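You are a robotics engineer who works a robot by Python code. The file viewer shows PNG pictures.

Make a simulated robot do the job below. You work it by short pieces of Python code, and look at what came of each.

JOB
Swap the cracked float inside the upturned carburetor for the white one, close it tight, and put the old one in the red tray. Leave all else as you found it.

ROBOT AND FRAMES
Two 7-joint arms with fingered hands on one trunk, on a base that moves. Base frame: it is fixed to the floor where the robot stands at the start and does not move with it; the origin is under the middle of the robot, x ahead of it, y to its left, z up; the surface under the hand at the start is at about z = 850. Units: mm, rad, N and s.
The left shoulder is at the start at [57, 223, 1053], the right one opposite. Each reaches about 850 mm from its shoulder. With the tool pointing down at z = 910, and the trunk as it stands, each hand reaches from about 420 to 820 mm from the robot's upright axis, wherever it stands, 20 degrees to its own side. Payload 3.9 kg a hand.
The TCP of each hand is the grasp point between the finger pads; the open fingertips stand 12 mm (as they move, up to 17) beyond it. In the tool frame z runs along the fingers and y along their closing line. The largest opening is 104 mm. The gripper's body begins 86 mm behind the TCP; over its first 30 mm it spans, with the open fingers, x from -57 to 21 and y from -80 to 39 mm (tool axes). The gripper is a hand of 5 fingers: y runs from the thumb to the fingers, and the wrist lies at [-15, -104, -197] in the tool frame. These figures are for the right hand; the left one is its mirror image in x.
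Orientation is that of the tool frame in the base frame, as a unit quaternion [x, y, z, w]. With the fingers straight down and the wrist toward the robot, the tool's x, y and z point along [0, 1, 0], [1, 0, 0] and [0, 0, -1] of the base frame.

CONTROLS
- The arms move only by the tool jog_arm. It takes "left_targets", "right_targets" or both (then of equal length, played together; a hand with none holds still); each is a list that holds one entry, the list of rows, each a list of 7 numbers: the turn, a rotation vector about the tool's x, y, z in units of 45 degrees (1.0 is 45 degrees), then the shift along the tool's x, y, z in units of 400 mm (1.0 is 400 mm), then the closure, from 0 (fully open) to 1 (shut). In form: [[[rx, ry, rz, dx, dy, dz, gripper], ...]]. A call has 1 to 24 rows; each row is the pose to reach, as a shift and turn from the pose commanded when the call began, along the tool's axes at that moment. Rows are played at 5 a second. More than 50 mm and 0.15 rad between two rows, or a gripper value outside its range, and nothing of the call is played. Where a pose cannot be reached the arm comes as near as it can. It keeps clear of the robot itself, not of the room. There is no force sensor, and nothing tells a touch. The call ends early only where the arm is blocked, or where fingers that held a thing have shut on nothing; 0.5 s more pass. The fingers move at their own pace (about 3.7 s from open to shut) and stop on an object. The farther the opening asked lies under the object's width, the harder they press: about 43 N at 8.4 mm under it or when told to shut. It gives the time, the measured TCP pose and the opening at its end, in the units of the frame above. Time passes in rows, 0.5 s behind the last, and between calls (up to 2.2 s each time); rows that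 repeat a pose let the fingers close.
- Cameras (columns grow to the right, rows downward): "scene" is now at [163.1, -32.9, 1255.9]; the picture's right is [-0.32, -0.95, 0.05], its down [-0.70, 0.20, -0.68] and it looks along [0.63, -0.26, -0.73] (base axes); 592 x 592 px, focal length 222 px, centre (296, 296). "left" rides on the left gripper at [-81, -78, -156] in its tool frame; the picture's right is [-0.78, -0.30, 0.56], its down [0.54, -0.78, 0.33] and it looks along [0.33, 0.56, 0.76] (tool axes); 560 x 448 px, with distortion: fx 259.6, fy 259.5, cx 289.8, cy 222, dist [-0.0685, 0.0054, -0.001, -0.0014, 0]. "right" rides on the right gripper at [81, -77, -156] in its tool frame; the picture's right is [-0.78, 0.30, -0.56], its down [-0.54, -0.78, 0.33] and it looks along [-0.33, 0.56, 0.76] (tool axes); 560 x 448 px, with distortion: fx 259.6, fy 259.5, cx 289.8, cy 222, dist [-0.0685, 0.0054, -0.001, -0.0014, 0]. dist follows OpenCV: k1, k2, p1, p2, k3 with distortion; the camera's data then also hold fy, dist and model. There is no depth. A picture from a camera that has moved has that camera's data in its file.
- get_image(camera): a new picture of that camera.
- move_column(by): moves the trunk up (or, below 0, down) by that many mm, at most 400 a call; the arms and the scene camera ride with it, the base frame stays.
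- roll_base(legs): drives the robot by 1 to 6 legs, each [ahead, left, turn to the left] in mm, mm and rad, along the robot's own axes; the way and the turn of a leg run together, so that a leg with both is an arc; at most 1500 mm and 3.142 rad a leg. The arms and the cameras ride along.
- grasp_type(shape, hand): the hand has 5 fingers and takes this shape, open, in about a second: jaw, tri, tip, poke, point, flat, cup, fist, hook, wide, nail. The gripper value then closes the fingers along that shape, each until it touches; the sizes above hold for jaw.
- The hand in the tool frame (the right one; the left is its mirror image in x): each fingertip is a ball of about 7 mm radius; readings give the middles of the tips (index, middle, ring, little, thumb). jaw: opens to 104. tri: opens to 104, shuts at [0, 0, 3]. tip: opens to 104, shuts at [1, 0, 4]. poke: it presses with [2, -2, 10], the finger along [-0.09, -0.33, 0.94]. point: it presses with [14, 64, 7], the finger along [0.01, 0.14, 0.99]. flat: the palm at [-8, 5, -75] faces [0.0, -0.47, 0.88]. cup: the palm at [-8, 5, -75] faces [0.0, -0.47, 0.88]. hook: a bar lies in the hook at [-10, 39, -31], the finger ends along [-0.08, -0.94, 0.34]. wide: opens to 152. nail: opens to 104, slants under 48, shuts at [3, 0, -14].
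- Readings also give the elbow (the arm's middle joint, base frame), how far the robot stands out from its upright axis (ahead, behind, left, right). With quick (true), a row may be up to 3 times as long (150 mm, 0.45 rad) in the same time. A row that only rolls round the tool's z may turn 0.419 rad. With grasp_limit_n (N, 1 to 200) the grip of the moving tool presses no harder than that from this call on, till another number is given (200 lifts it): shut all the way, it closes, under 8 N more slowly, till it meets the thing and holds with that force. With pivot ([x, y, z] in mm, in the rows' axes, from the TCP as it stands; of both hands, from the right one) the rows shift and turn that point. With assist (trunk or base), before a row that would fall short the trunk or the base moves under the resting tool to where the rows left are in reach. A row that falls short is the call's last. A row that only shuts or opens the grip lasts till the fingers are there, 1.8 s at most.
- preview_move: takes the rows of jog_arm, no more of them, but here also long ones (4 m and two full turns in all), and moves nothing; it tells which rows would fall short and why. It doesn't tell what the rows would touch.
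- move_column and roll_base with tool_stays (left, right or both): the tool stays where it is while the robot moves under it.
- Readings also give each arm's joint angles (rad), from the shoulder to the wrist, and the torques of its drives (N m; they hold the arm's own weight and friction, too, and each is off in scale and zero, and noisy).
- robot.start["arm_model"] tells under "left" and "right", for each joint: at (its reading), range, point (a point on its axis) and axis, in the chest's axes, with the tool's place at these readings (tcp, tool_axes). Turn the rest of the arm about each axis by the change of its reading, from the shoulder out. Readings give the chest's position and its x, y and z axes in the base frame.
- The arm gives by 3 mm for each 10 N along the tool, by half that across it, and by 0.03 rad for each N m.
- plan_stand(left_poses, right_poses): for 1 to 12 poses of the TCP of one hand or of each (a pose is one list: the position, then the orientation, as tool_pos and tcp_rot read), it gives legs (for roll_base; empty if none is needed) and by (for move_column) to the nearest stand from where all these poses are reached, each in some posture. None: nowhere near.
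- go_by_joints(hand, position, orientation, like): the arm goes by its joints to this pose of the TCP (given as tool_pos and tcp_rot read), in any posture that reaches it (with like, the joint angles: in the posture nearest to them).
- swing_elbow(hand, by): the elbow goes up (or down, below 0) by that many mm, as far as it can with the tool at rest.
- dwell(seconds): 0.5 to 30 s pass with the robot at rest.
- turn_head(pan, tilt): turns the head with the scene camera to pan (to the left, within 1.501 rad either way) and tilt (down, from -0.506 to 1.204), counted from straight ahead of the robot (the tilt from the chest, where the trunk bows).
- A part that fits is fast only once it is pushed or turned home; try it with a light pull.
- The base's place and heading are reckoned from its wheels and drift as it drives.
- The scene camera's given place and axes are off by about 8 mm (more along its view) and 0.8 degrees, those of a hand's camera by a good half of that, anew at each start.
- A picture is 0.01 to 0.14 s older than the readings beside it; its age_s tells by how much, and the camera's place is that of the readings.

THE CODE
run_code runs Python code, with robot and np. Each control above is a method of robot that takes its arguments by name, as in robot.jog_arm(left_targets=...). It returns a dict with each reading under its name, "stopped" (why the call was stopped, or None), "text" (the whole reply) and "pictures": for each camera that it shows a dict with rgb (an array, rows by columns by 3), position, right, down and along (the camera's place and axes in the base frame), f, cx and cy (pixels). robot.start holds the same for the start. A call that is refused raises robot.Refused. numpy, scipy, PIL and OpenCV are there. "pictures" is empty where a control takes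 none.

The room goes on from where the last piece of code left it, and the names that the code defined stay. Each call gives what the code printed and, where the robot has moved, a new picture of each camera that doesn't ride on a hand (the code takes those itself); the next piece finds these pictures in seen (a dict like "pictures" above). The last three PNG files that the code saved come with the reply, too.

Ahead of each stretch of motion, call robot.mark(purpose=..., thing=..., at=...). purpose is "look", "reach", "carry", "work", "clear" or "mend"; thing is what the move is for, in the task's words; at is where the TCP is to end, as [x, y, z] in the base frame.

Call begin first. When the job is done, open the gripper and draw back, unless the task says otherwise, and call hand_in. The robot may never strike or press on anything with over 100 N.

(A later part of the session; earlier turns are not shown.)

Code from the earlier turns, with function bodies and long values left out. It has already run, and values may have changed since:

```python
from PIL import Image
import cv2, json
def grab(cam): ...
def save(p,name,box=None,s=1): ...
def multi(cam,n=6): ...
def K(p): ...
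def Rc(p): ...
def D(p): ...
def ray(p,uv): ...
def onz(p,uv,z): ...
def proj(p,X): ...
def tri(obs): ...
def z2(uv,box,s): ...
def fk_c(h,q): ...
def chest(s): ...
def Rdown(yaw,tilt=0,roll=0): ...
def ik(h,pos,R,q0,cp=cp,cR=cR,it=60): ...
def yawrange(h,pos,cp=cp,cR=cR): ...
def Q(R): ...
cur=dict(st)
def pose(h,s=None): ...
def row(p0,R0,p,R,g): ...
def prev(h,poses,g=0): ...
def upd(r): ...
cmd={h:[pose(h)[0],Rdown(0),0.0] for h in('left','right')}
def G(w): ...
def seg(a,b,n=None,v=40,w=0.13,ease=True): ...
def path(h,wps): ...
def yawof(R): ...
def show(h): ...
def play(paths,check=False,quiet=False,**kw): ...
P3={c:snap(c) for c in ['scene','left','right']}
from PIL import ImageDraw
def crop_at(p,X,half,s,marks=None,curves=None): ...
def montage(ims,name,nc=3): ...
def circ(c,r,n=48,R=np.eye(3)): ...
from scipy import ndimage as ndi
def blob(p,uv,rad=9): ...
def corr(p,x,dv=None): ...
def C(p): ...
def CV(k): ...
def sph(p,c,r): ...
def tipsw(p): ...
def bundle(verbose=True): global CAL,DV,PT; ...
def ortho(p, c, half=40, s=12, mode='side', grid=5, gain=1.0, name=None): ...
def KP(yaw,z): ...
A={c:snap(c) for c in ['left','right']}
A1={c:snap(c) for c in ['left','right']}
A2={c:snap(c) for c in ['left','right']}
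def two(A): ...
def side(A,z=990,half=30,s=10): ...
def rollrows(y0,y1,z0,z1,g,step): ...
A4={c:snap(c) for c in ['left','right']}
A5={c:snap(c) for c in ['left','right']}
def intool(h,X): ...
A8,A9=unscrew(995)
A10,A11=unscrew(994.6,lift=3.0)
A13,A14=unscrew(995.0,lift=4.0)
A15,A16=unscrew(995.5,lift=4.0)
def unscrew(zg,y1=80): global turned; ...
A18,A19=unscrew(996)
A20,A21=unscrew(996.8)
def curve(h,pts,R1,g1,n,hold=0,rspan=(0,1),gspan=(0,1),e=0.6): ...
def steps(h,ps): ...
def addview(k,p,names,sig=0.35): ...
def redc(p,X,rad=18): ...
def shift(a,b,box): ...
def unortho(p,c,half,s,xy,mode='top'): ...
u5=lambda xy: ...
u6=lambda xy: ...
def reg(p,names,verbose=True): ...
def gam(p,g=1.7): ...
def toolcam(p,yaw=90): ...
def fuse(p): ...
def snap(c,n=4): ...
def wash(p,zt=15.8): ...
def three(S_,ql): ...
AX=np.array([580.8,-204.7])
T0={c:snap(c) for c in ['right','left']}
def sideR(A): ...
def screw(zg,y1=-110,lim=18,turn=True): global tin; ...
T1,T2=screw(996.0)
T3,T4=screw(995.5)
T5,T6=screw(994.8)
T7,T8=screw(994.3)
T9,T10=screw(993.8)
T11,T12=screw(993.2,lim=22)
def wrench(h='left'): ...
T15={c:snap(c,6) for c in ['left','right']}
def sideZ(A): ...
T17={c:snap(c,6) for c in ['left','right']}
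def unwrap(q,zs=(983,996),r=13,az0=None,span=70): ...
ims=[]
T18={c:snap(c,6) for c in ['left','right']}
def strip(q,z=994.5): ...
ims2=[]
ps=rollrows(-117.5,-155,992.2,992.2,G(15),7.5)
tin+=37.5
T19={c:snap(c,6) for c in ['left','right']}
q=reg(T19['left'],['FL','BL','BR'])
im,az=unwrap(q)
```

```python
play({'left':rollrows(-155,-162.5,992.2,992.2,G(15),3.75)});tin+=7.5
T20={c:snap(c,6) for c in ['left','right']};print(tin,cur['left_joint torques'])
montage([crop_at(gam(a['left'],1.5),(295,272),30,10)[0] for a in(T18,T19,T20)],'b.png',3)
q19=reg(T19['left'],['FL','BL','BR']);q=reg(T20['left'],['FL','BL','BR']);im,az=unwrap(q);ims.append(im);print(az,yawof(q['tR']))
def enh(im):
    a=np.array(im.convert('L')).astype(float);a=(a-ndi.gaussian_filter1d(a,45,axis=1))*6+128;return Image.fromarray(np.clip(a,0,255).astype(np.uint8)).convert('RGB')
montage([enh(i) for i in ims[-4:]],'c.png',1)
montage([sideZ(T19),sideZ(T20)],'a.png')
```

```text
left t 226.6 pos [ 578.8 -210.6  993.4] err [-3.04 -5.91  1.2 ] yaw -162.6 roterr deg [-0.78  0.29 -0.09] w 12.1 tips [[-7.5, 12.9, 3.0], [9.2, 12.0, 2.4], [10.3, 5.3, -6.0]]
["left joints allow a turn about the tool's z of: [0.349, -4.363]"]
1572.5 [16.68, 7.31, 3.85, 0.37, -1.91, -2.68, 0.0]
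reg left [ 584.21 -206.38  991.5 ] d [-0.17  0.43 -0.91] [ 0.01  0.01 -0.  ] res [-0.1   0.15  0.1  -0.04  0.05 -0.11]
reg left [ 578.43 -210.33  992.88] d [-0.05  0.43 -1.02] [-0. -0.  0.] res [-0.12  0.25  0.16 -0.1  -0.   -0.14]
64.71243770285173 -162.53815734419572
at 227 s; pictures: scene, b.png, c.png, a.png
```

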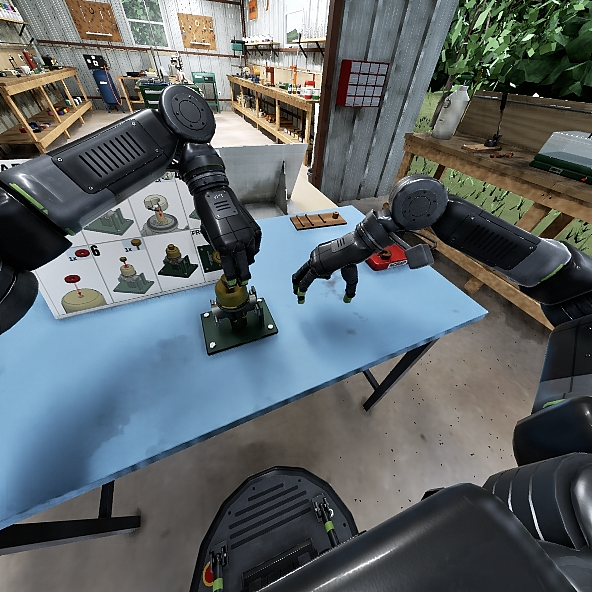

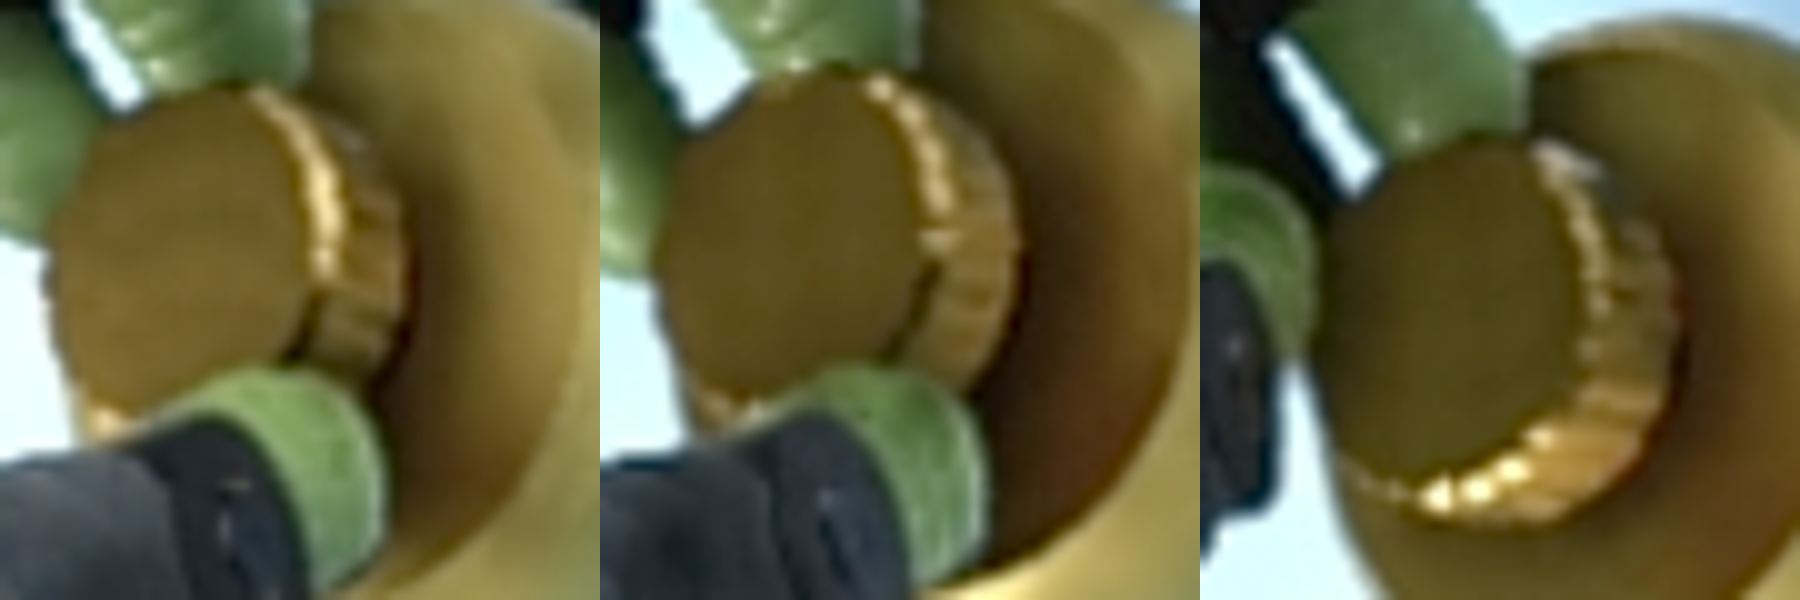

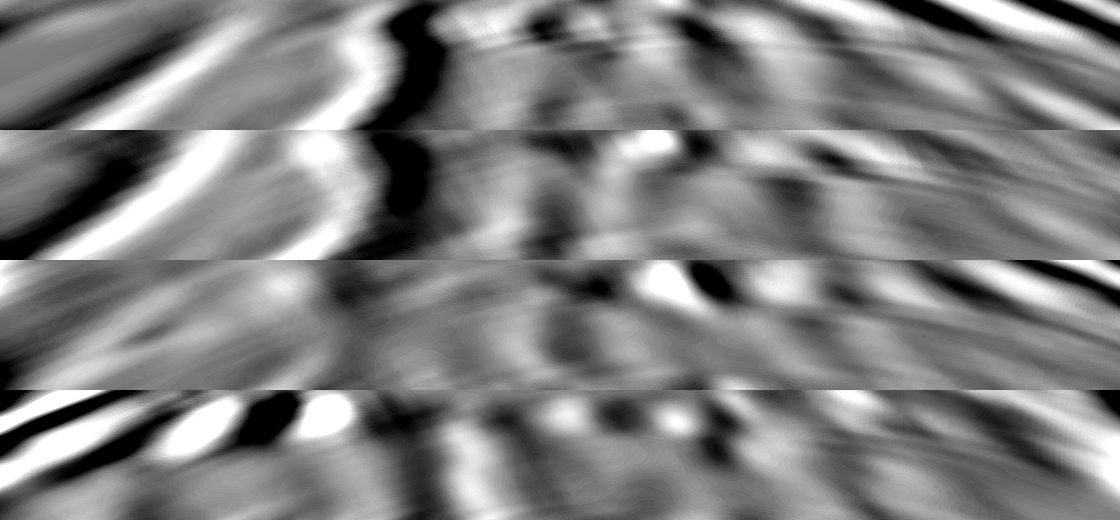

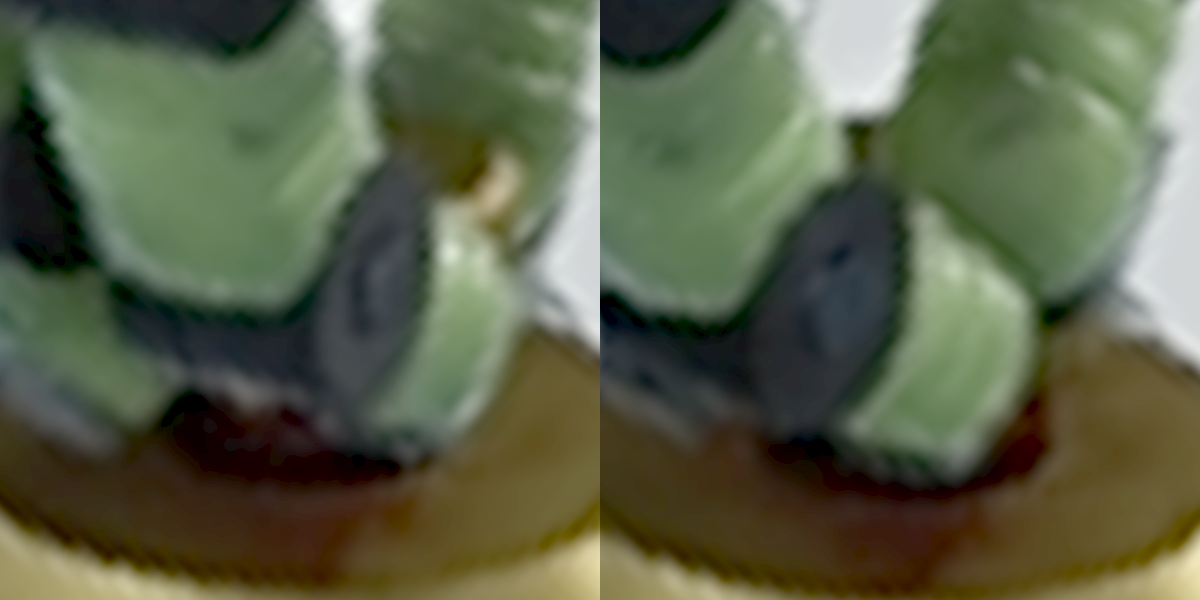

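```python
robot.mark(purpose='mend',thing='carburetor thumb screw: grip anew after the thumb slid off',at=[580.8,-204.7,992.5])
Rn=cmd['left'][1];pn=np.array([577.3,-212.2,993.0])
r=play({'left':[[pn,Rn,G(15)],[pn+[0,0,6],Rn,G(15)],[pn+[0,0,16],Rn,G(15)],[pn+[0.5,1,21],Rn,G(28)]]})
U0={c:snap(c,6) for c in ['left','right']};q=reg(U0['left'],['FL','BL','BR'])
ps=[[*KP(-157,1013),G(42)]]+rollrows(-157,0,1013,1013,G(42),19)
ps+=[[*KP(5,1003),G(42)],[*KP(10,995),G(42)],[*KP(10,992),G(40)]]
r=play({'left':ps})
U1={c:snap(c,6) for c in ['left','right']};q1=reg(U1['left'],['FL','FR']);print(q1['tR'].T@(np.r_[AX,989]-q1['tp']))
montage([crop_at(gam(a['left'],1.5),(300,272),33,9)[0] for a in(U0,U1)],'b.png',3)
montage([sideZ(T15),sideZ(U0),sideZ(U1)],'a.png')
```

```text
left t 227.9 pos [ 579.  -211.4 1014.7] err [ 1.2 -0.2  0.7] yaw -162.3 roterr deg [-0.07 -0.09  0.16] w 26.0 tips [[-7.9, 21.3, 3.6], [8.9, 21.0, 3.8], [-0.2, -21.1, 2.6]]
["left joints allow a turn about the tool's z of: [0.175, -4.189]"]
skip FL 203.69444444444446 [ 0.36 -0.01]
skip BL 214.69444444444446 [1.85 2.5 ]
skip BR 287.55555555555554 [ 0.8  -5.75]
reg left [ 578.39 -211.23 1014.64] d [0. 0. 0.] [0. 0. 0.] res []
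left t 231.0 pos [ 581.3 -205.9  992. ] err [ 1.54 -1.32  0.  ] yaw 10.2 roterr deg [ 0.1  -0.24  0.23] w 40.2 tips [[-8.9, 26.9, 4.2], [8.7, 26.6, 4.1], [0.5, -28.4, 3.9]]
["left joints allow a turn about the tool's z of: [3.491, -1.396]"]
reg left [ 581.23 -205.17  991.65] d [-0.06 -0.19  0.07] [-0.    0.    0.02] res [-0.01  0.04  0.01 -0.04]
[ 0.54 -0.35  2.64]
at 231 s; pictures: scene, b.png, a.png
```

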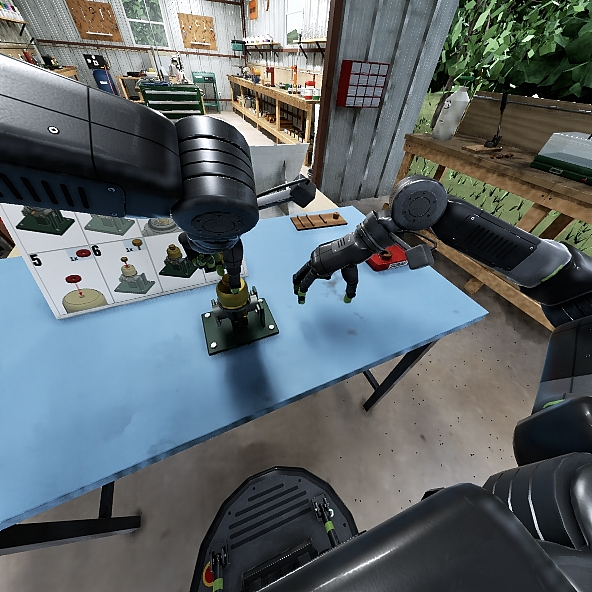

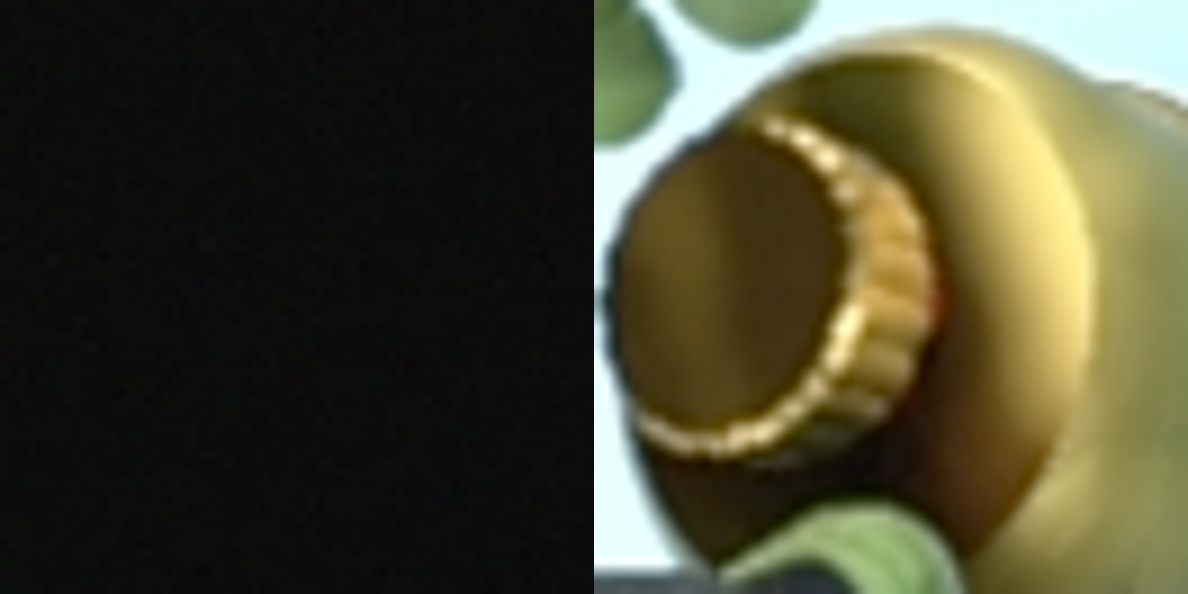

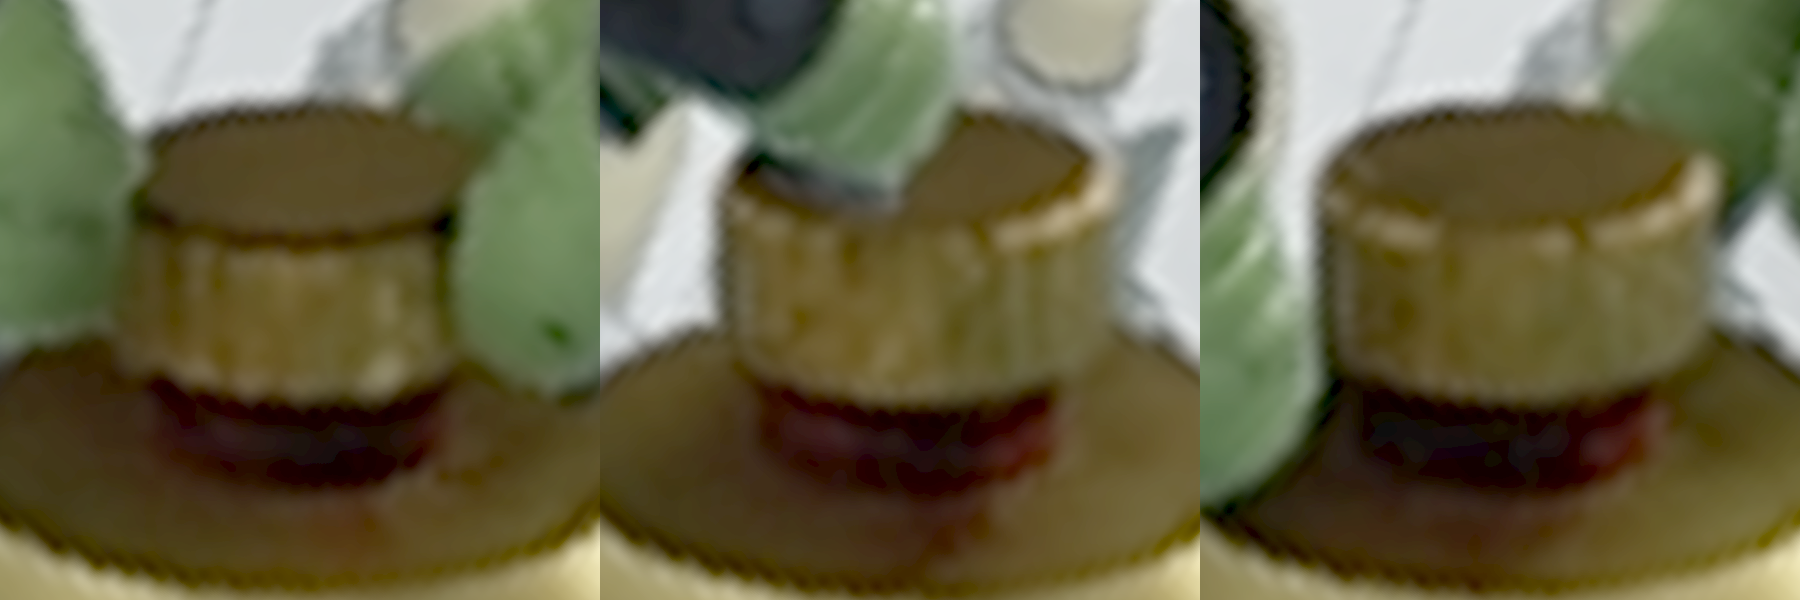

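```python
print(U0['left']['rgb'].mean(),U0['left']['rgb'].max());save(U0['left'],'a.png')
robot.mark(purpose='work',thing='carburetor thumb screw: tighten',at=[580.8,-204.7,992])
cmd['left'][0]+=np.array([0.9,-0.4,0]);offL=np.array([0,1.0,0])
p,R=KP(10,992.2)
play({'left':[[p,R,G(33)],[p,R,G(15)]]},grasp_limit_n=40)
U2={c:snap(c,6) for c in ['left','right']};qa=reg(U2['left'],['FL','FR']);print(cur['left_joint torques'],qa['tR'].T@(np.r_[AX,989]-qa['tp']))
play({'left':rollrows(10,-12.5,992.2,992.2,G(15),5)})
U3={c:snap(c,6) for c in ['left','right']};qb=reg(U3['left'],['FL','FR']);print(cur['left_joint torques'],qb['tR'].T@(np.r_[AX,989]-qb['tp']))
montage([crop_at(gam(a['left'],1.5),(295,272),30,10)[0] for a in(U1,U2,U3)],'b.png',3)
uw=[unwrap(x,az0=-130)[0] for x in(q1,qa,qb)]
montage(uw+[enh(i) for i in uw],'c.png',1)
```

```text
18.902177667942176 255
left t 232.3 pos [ 578.3 -202.9  992.2] err [-1.52  1.97  0.  ] yaw 10.2 roterr deg [ 0.1  -0.24  0.23] w 19.2 tips [[-12.6, 18.4, 3.3], [12.4, 11.5, 0.8], [-1.8, -15.7, 0.6]]
["left joints allow a turn about the tool's z of: [3.491, -1.396]"]
reg left [ 577.76 -203.4   991.36] d [-0.43 -0.6  -0.49] [-0.03  0.01  0.08] res [ 0.12  0.16 -0.06 -0.12]
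[13.24, 2.92, 4.67, -2.99, -2.15, 0.37, -0.05] [-1.82  2.75  2.37]
left t 234.0 pos [ 578.7 -198.3  991.6] err [-1.12  6.18 -0.6 ] yaw -11.6 roterr deg [ 0.3  -0.2   0.89] w 19.7 tips [[-8.9, 21.1, 3.6], [9.8, 10.1, 1.2], [-2.1, -13.4, 0.8]]
["left joints allow a turn about the tool's z of: [3.142, -1.745]"]
reg left [ 579.34 -199.35  991.2 ] d [ 0.47 -1.29 -0.71] [-0.06 -0.02  0.06] res [ 0.17 -0.01 -0.09 -0.05]
[13.23, -2.21, 8.06, -2.74, -1.7, 3.61, 0.02] [-4.96  2.5   2.19]
at 234 s; pictures: scene, a.png, b.png, c.png
```

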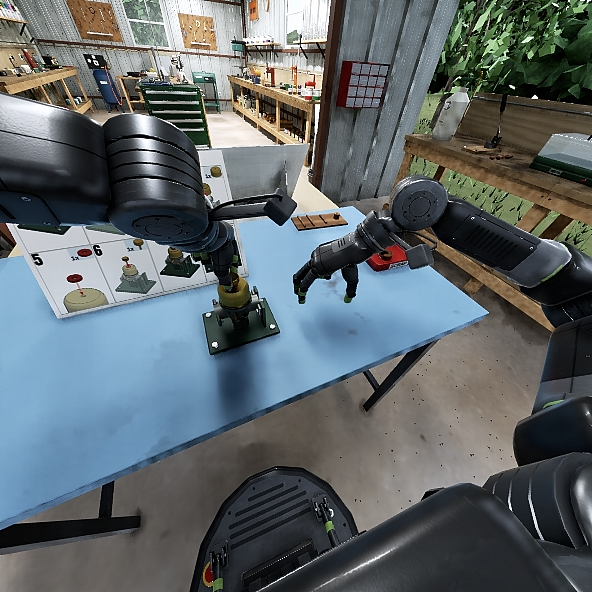

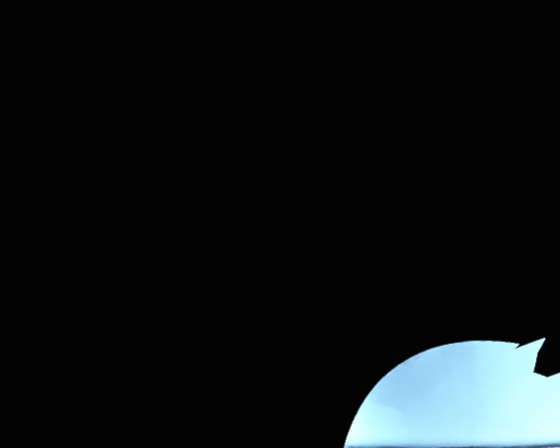

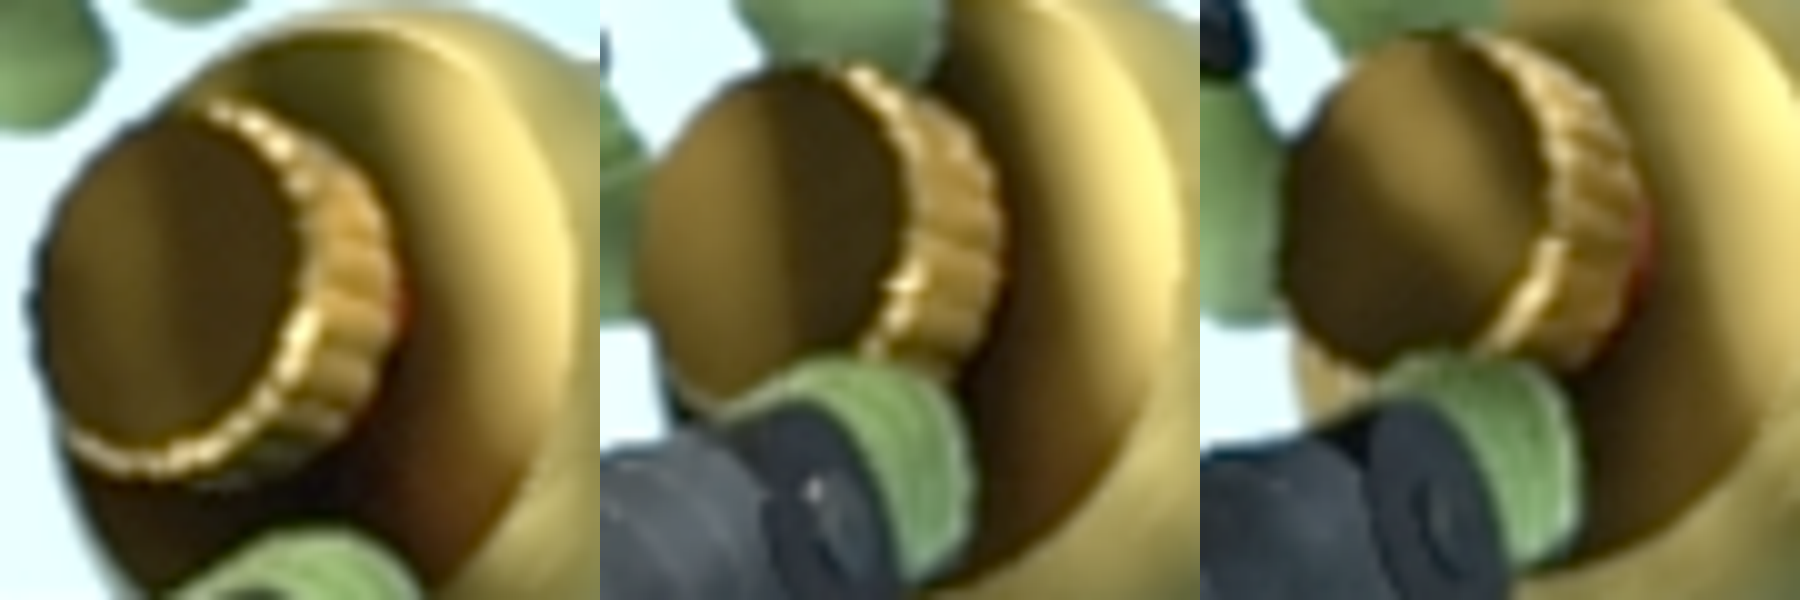

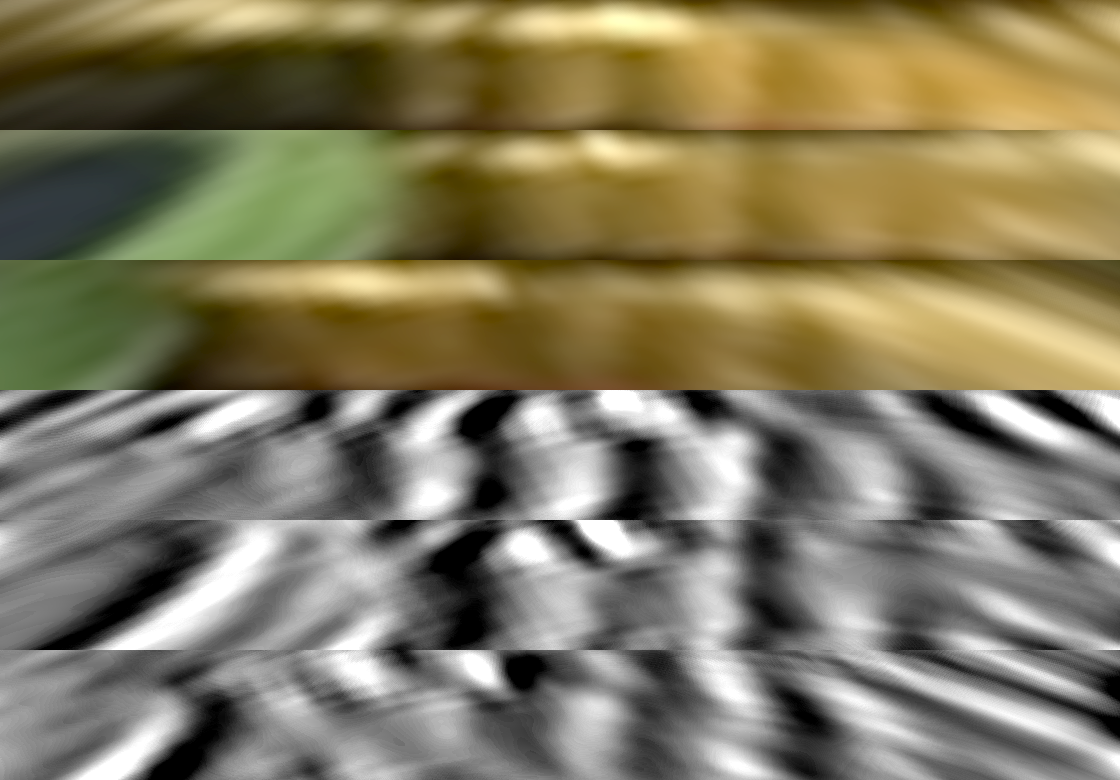

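```python
montage([ortho(x,[*AX,994.5],25,12,'top',gain=1.4) for x in(q1,qa,qb)],'a.png')
def unwrapR(p,cx=0):
    q=C(p);return unwrap(q,zs=(982,997),span=60)[0]
uw=[unwrapR(a['right']) for a in(U0,U1,U2,U3)]
montage(uw+[enh(i) for i in uw],'c.png',1)
```

```text
at 234 s; pictures: a.png, c.png
```

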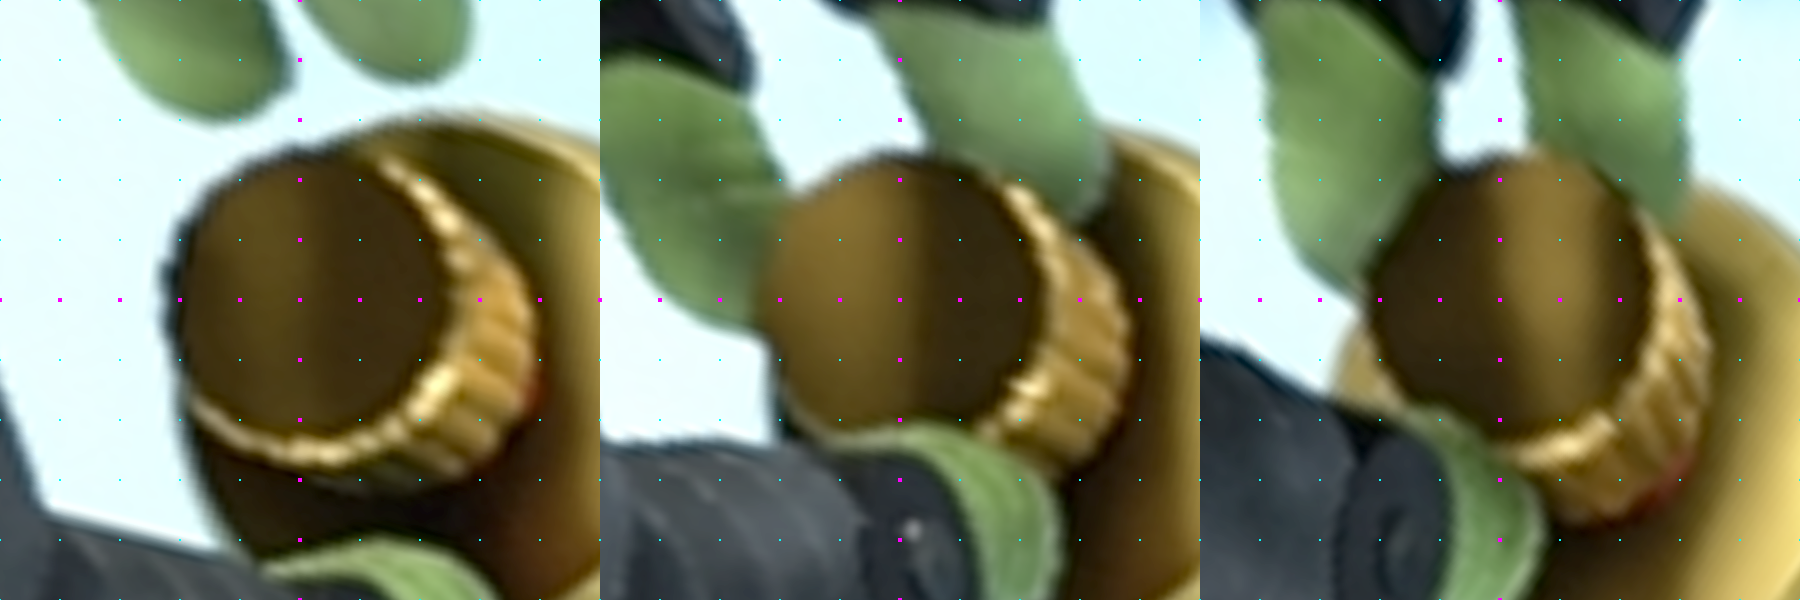

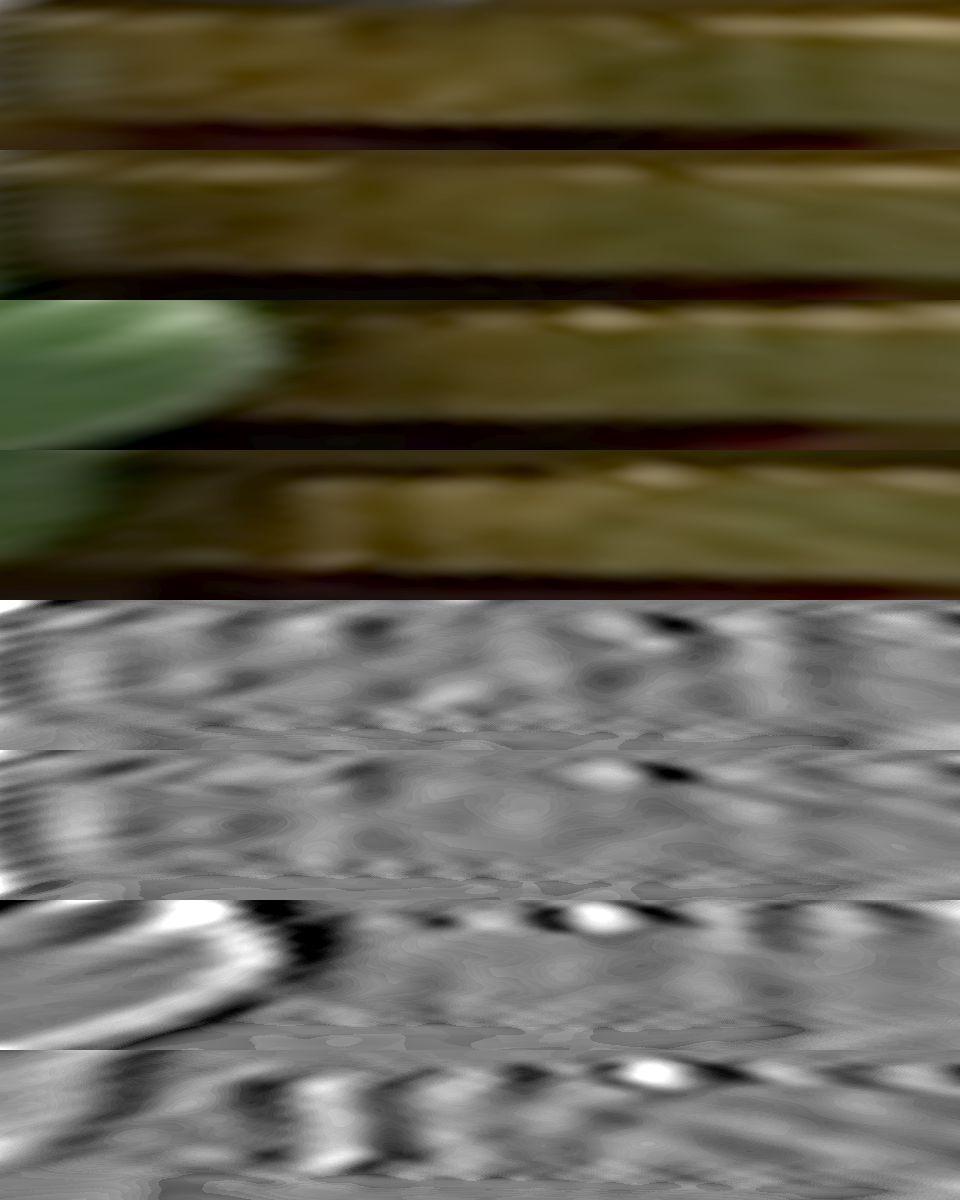

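```python
play({'left':[[cmd['left'][0],cmd['left'][1],G(42)]]})
U4={c:snap(c,8) for c in ['left','right']};qc=reg(U4['left'],['FL','FR'])
box=(235,150,290,200)
for a in(U0,U2,U3,U4):print(shift(U1['right'],a['right'],(290,95,340,140)))
uw=[unwrapR(a['right']) for a in(U0,U1,U4)]
montage(uw+[enh(i) for i in uw],'c.png',1)
uw=[unwrap(x,az0=-130)[0] for x in(q1,qc)]
montage(uw+[enh(i) for i in uw],'b.png',1)
montage([sideZ(U1),sideZ(U4)]+[ortho(x,[*AX,994.5],25,12,'top',gain=1.4) for x in(q1,qc)],'a.png',2)
```

```text
left t 235.5 pos [ 580.  -203.8  992.6] err [0.18 0.68 0.4 ] yaw -12.3 roterr deg [ 0.14 -0.18  0.16] w 42.5 tips [[-9.1, 28.1, 3.8], [8.3, 27.9, 4.2], [-0.4, -29.3, 3.4]]
["left joints allow a turn about the tool's z of: [3.142, -1.745]"]
reg left [ 579.78 -204.4   992.06] d [ 0.01 -0.37 -0.76] [-0.02 -0.01 -0.  ] res [ 0.09 -0.08 -0.04  0.07]
[0.05 0.35]
[0.3  0.39]
[0.14 1.39]
[0.12 0.06]
at 236 s; pictures: scene, c.png, b.png, a.png
```

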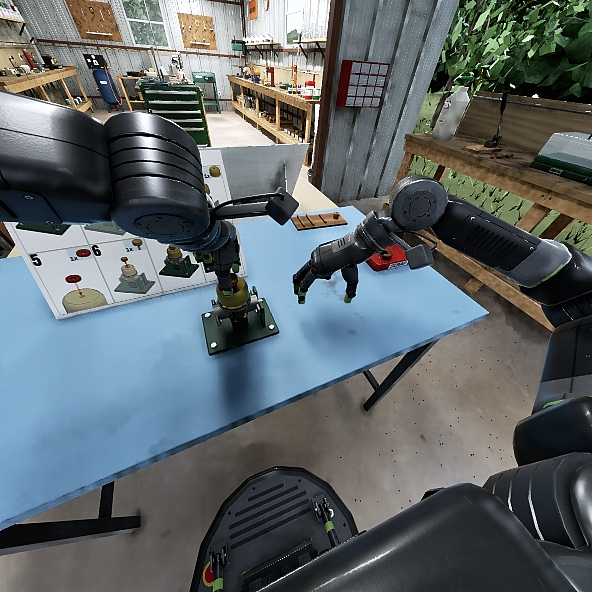

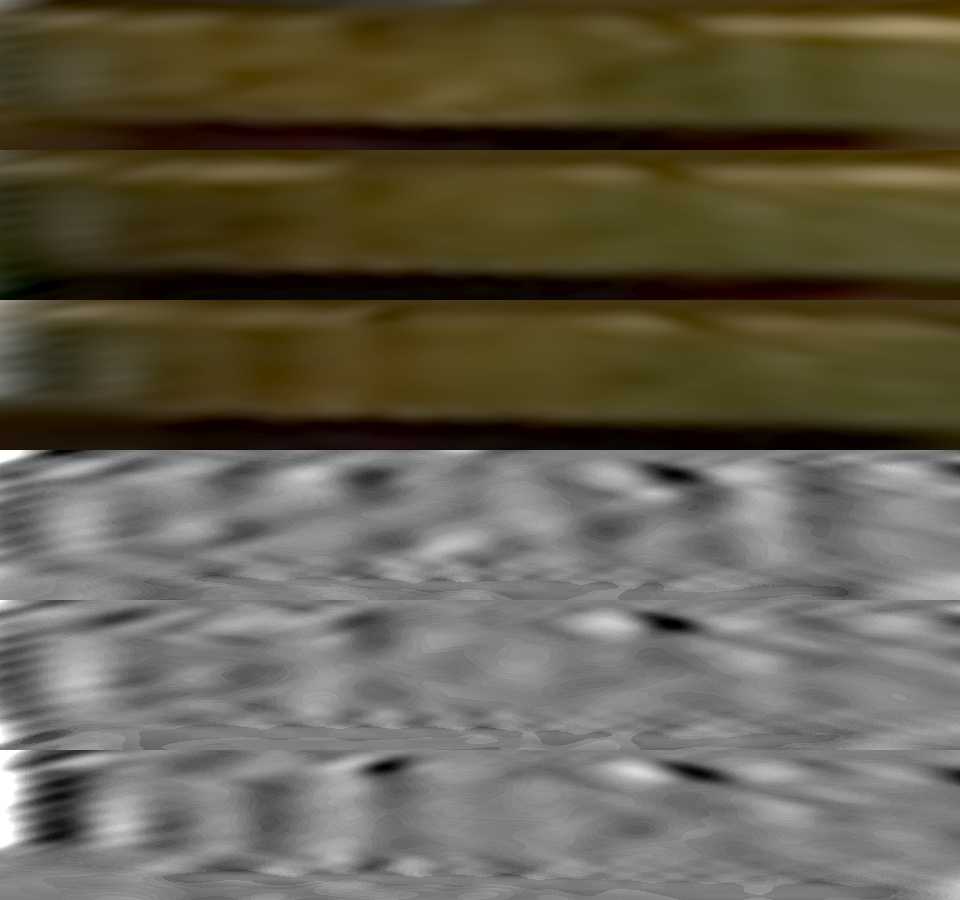

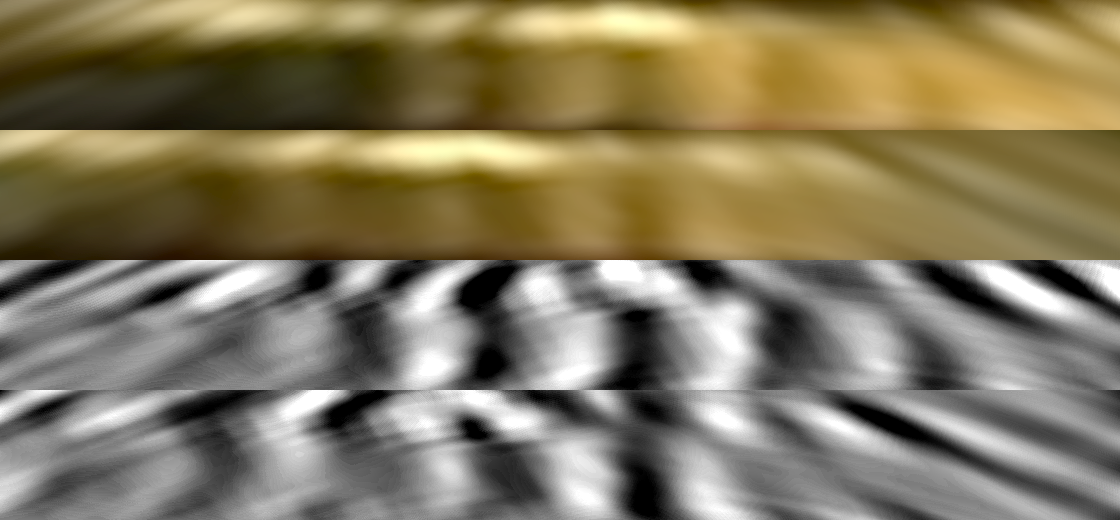

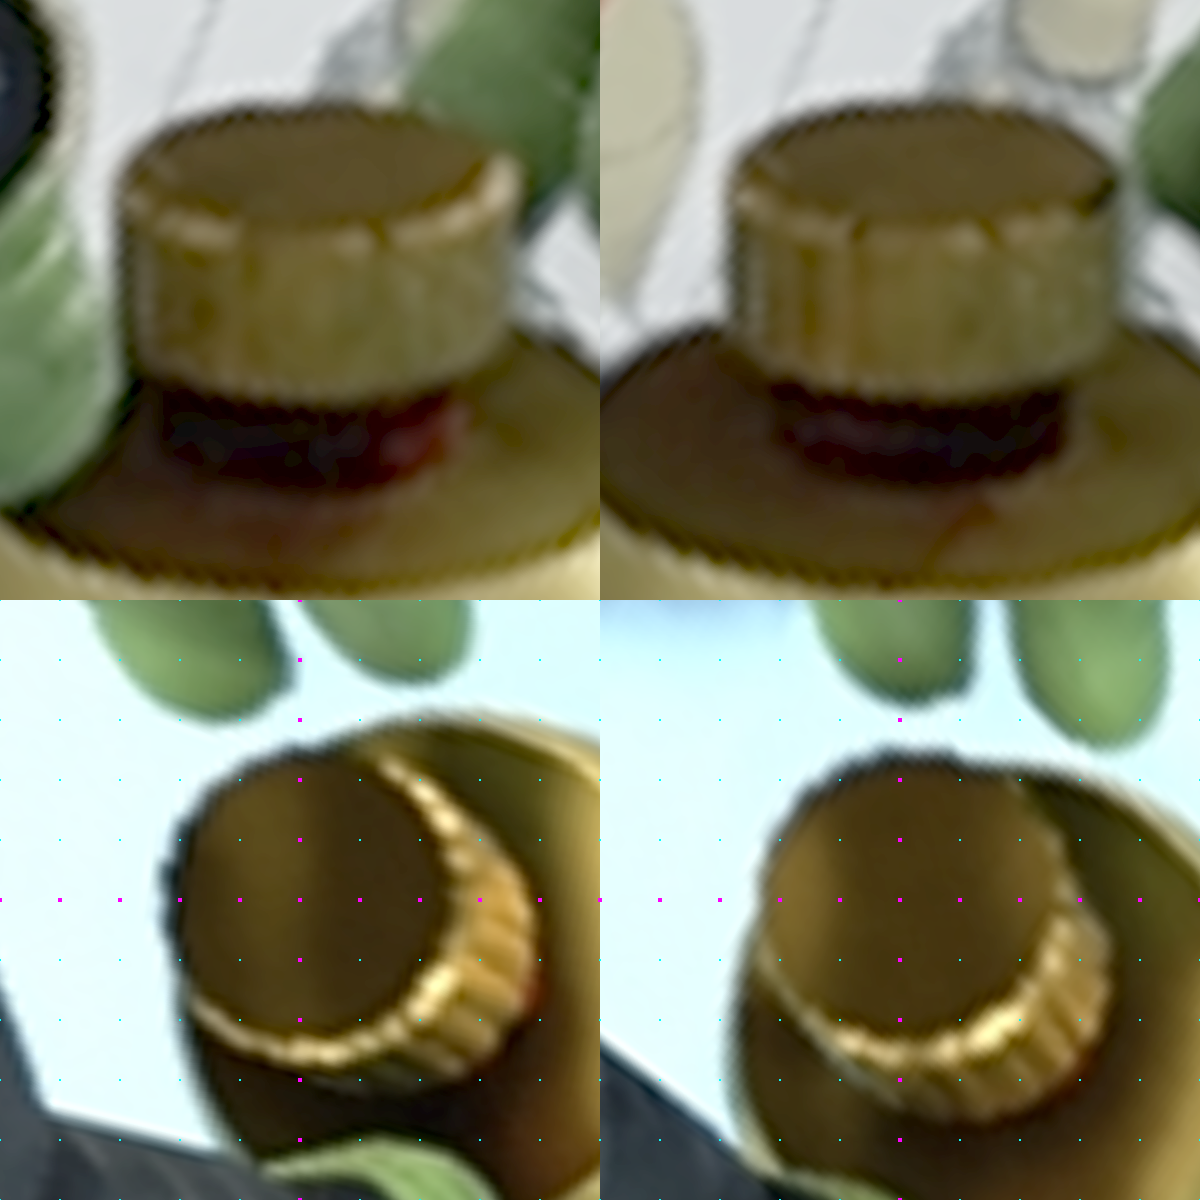

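```python
p,R=KP(-12.5,992.2)
play({'left':[[p,R,G(15)]]+rollrows(-12.5,-26,992.2,992.2,G(15),3.5)},grasp_limit_n=36)
U5={c:snap(c,6) for c in ['left','right']};qd=reg(U5['left'],['FL','FR']);print(cur['left_joint torques'],qd['tR'].T@(np.r_[AX,989]-qd['tp']))
play({'left':[[cmd['left'][0],cmd['left'][1],G(44)]]})
U6={c:snap(c,8) for c in ['left','right']};qe=reg(U6['left'],['FL','FR'])
uw=[unwrap(x,az0=-145)[0] for x in(q1,qc,qd,qe)]
montage(uw+[enh(i) for i in uw],'b.png',1)
montage([sideZ(U1),sideZ(U4),sideZ(U6)]+[ortho(x,[*AX,994.5],25,12,'top',gain=1.4) for x in(q1,qc,qe)],'a.png',3)
```

```text
left t 237.7 pos [ 580.7 -202.8  991.8] err [ 0.8   1.46 -0.4 ] yaw -25.5 roterr deg [ 0.18 -0.29  0.52] w 20.0 tips [[-9.3, 17.4, 4.8], [10.0, 15.2, 2.7], [-3.1, -16.3, 2.6]]
["left joints allow a turn about the tool's z of: [2.793, -2.094]"]
reg left [ 580.62 -203.64  991.35] d [-0.08 -0.23 -0.45] [-0.01 -0.    0.02] res [ 0.08 -0.02 -0.06  0.02]
[14.01, 0.67, 6.8, -1.25, -1.2, 1.64, -0.16] [-0.89  0.61  2.35]
left t 239.4 pos [ 581.3 -203.5  992.8] err [1.4  0.76 0.6 ] yaw -25.7 roterr deg [ 0.12 -0.19  0.27] w 44.2 tips [[-8.5, 29.2, 4.1], [9.4, 29.6, 3.3], [0.3, -30.7, 3.2]]
["left joints allow a turn about the tool's z of: [2.793, -2.094]"]
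reg left [ 580.41 -204.21  991.86] d [-0.33 -1.19 -0.21] [-0.04  0.01  0.03] res [ 0.08  0.01 -0.01 -0.06]
at 239 s; pictures: scene, b.png, a.png
```

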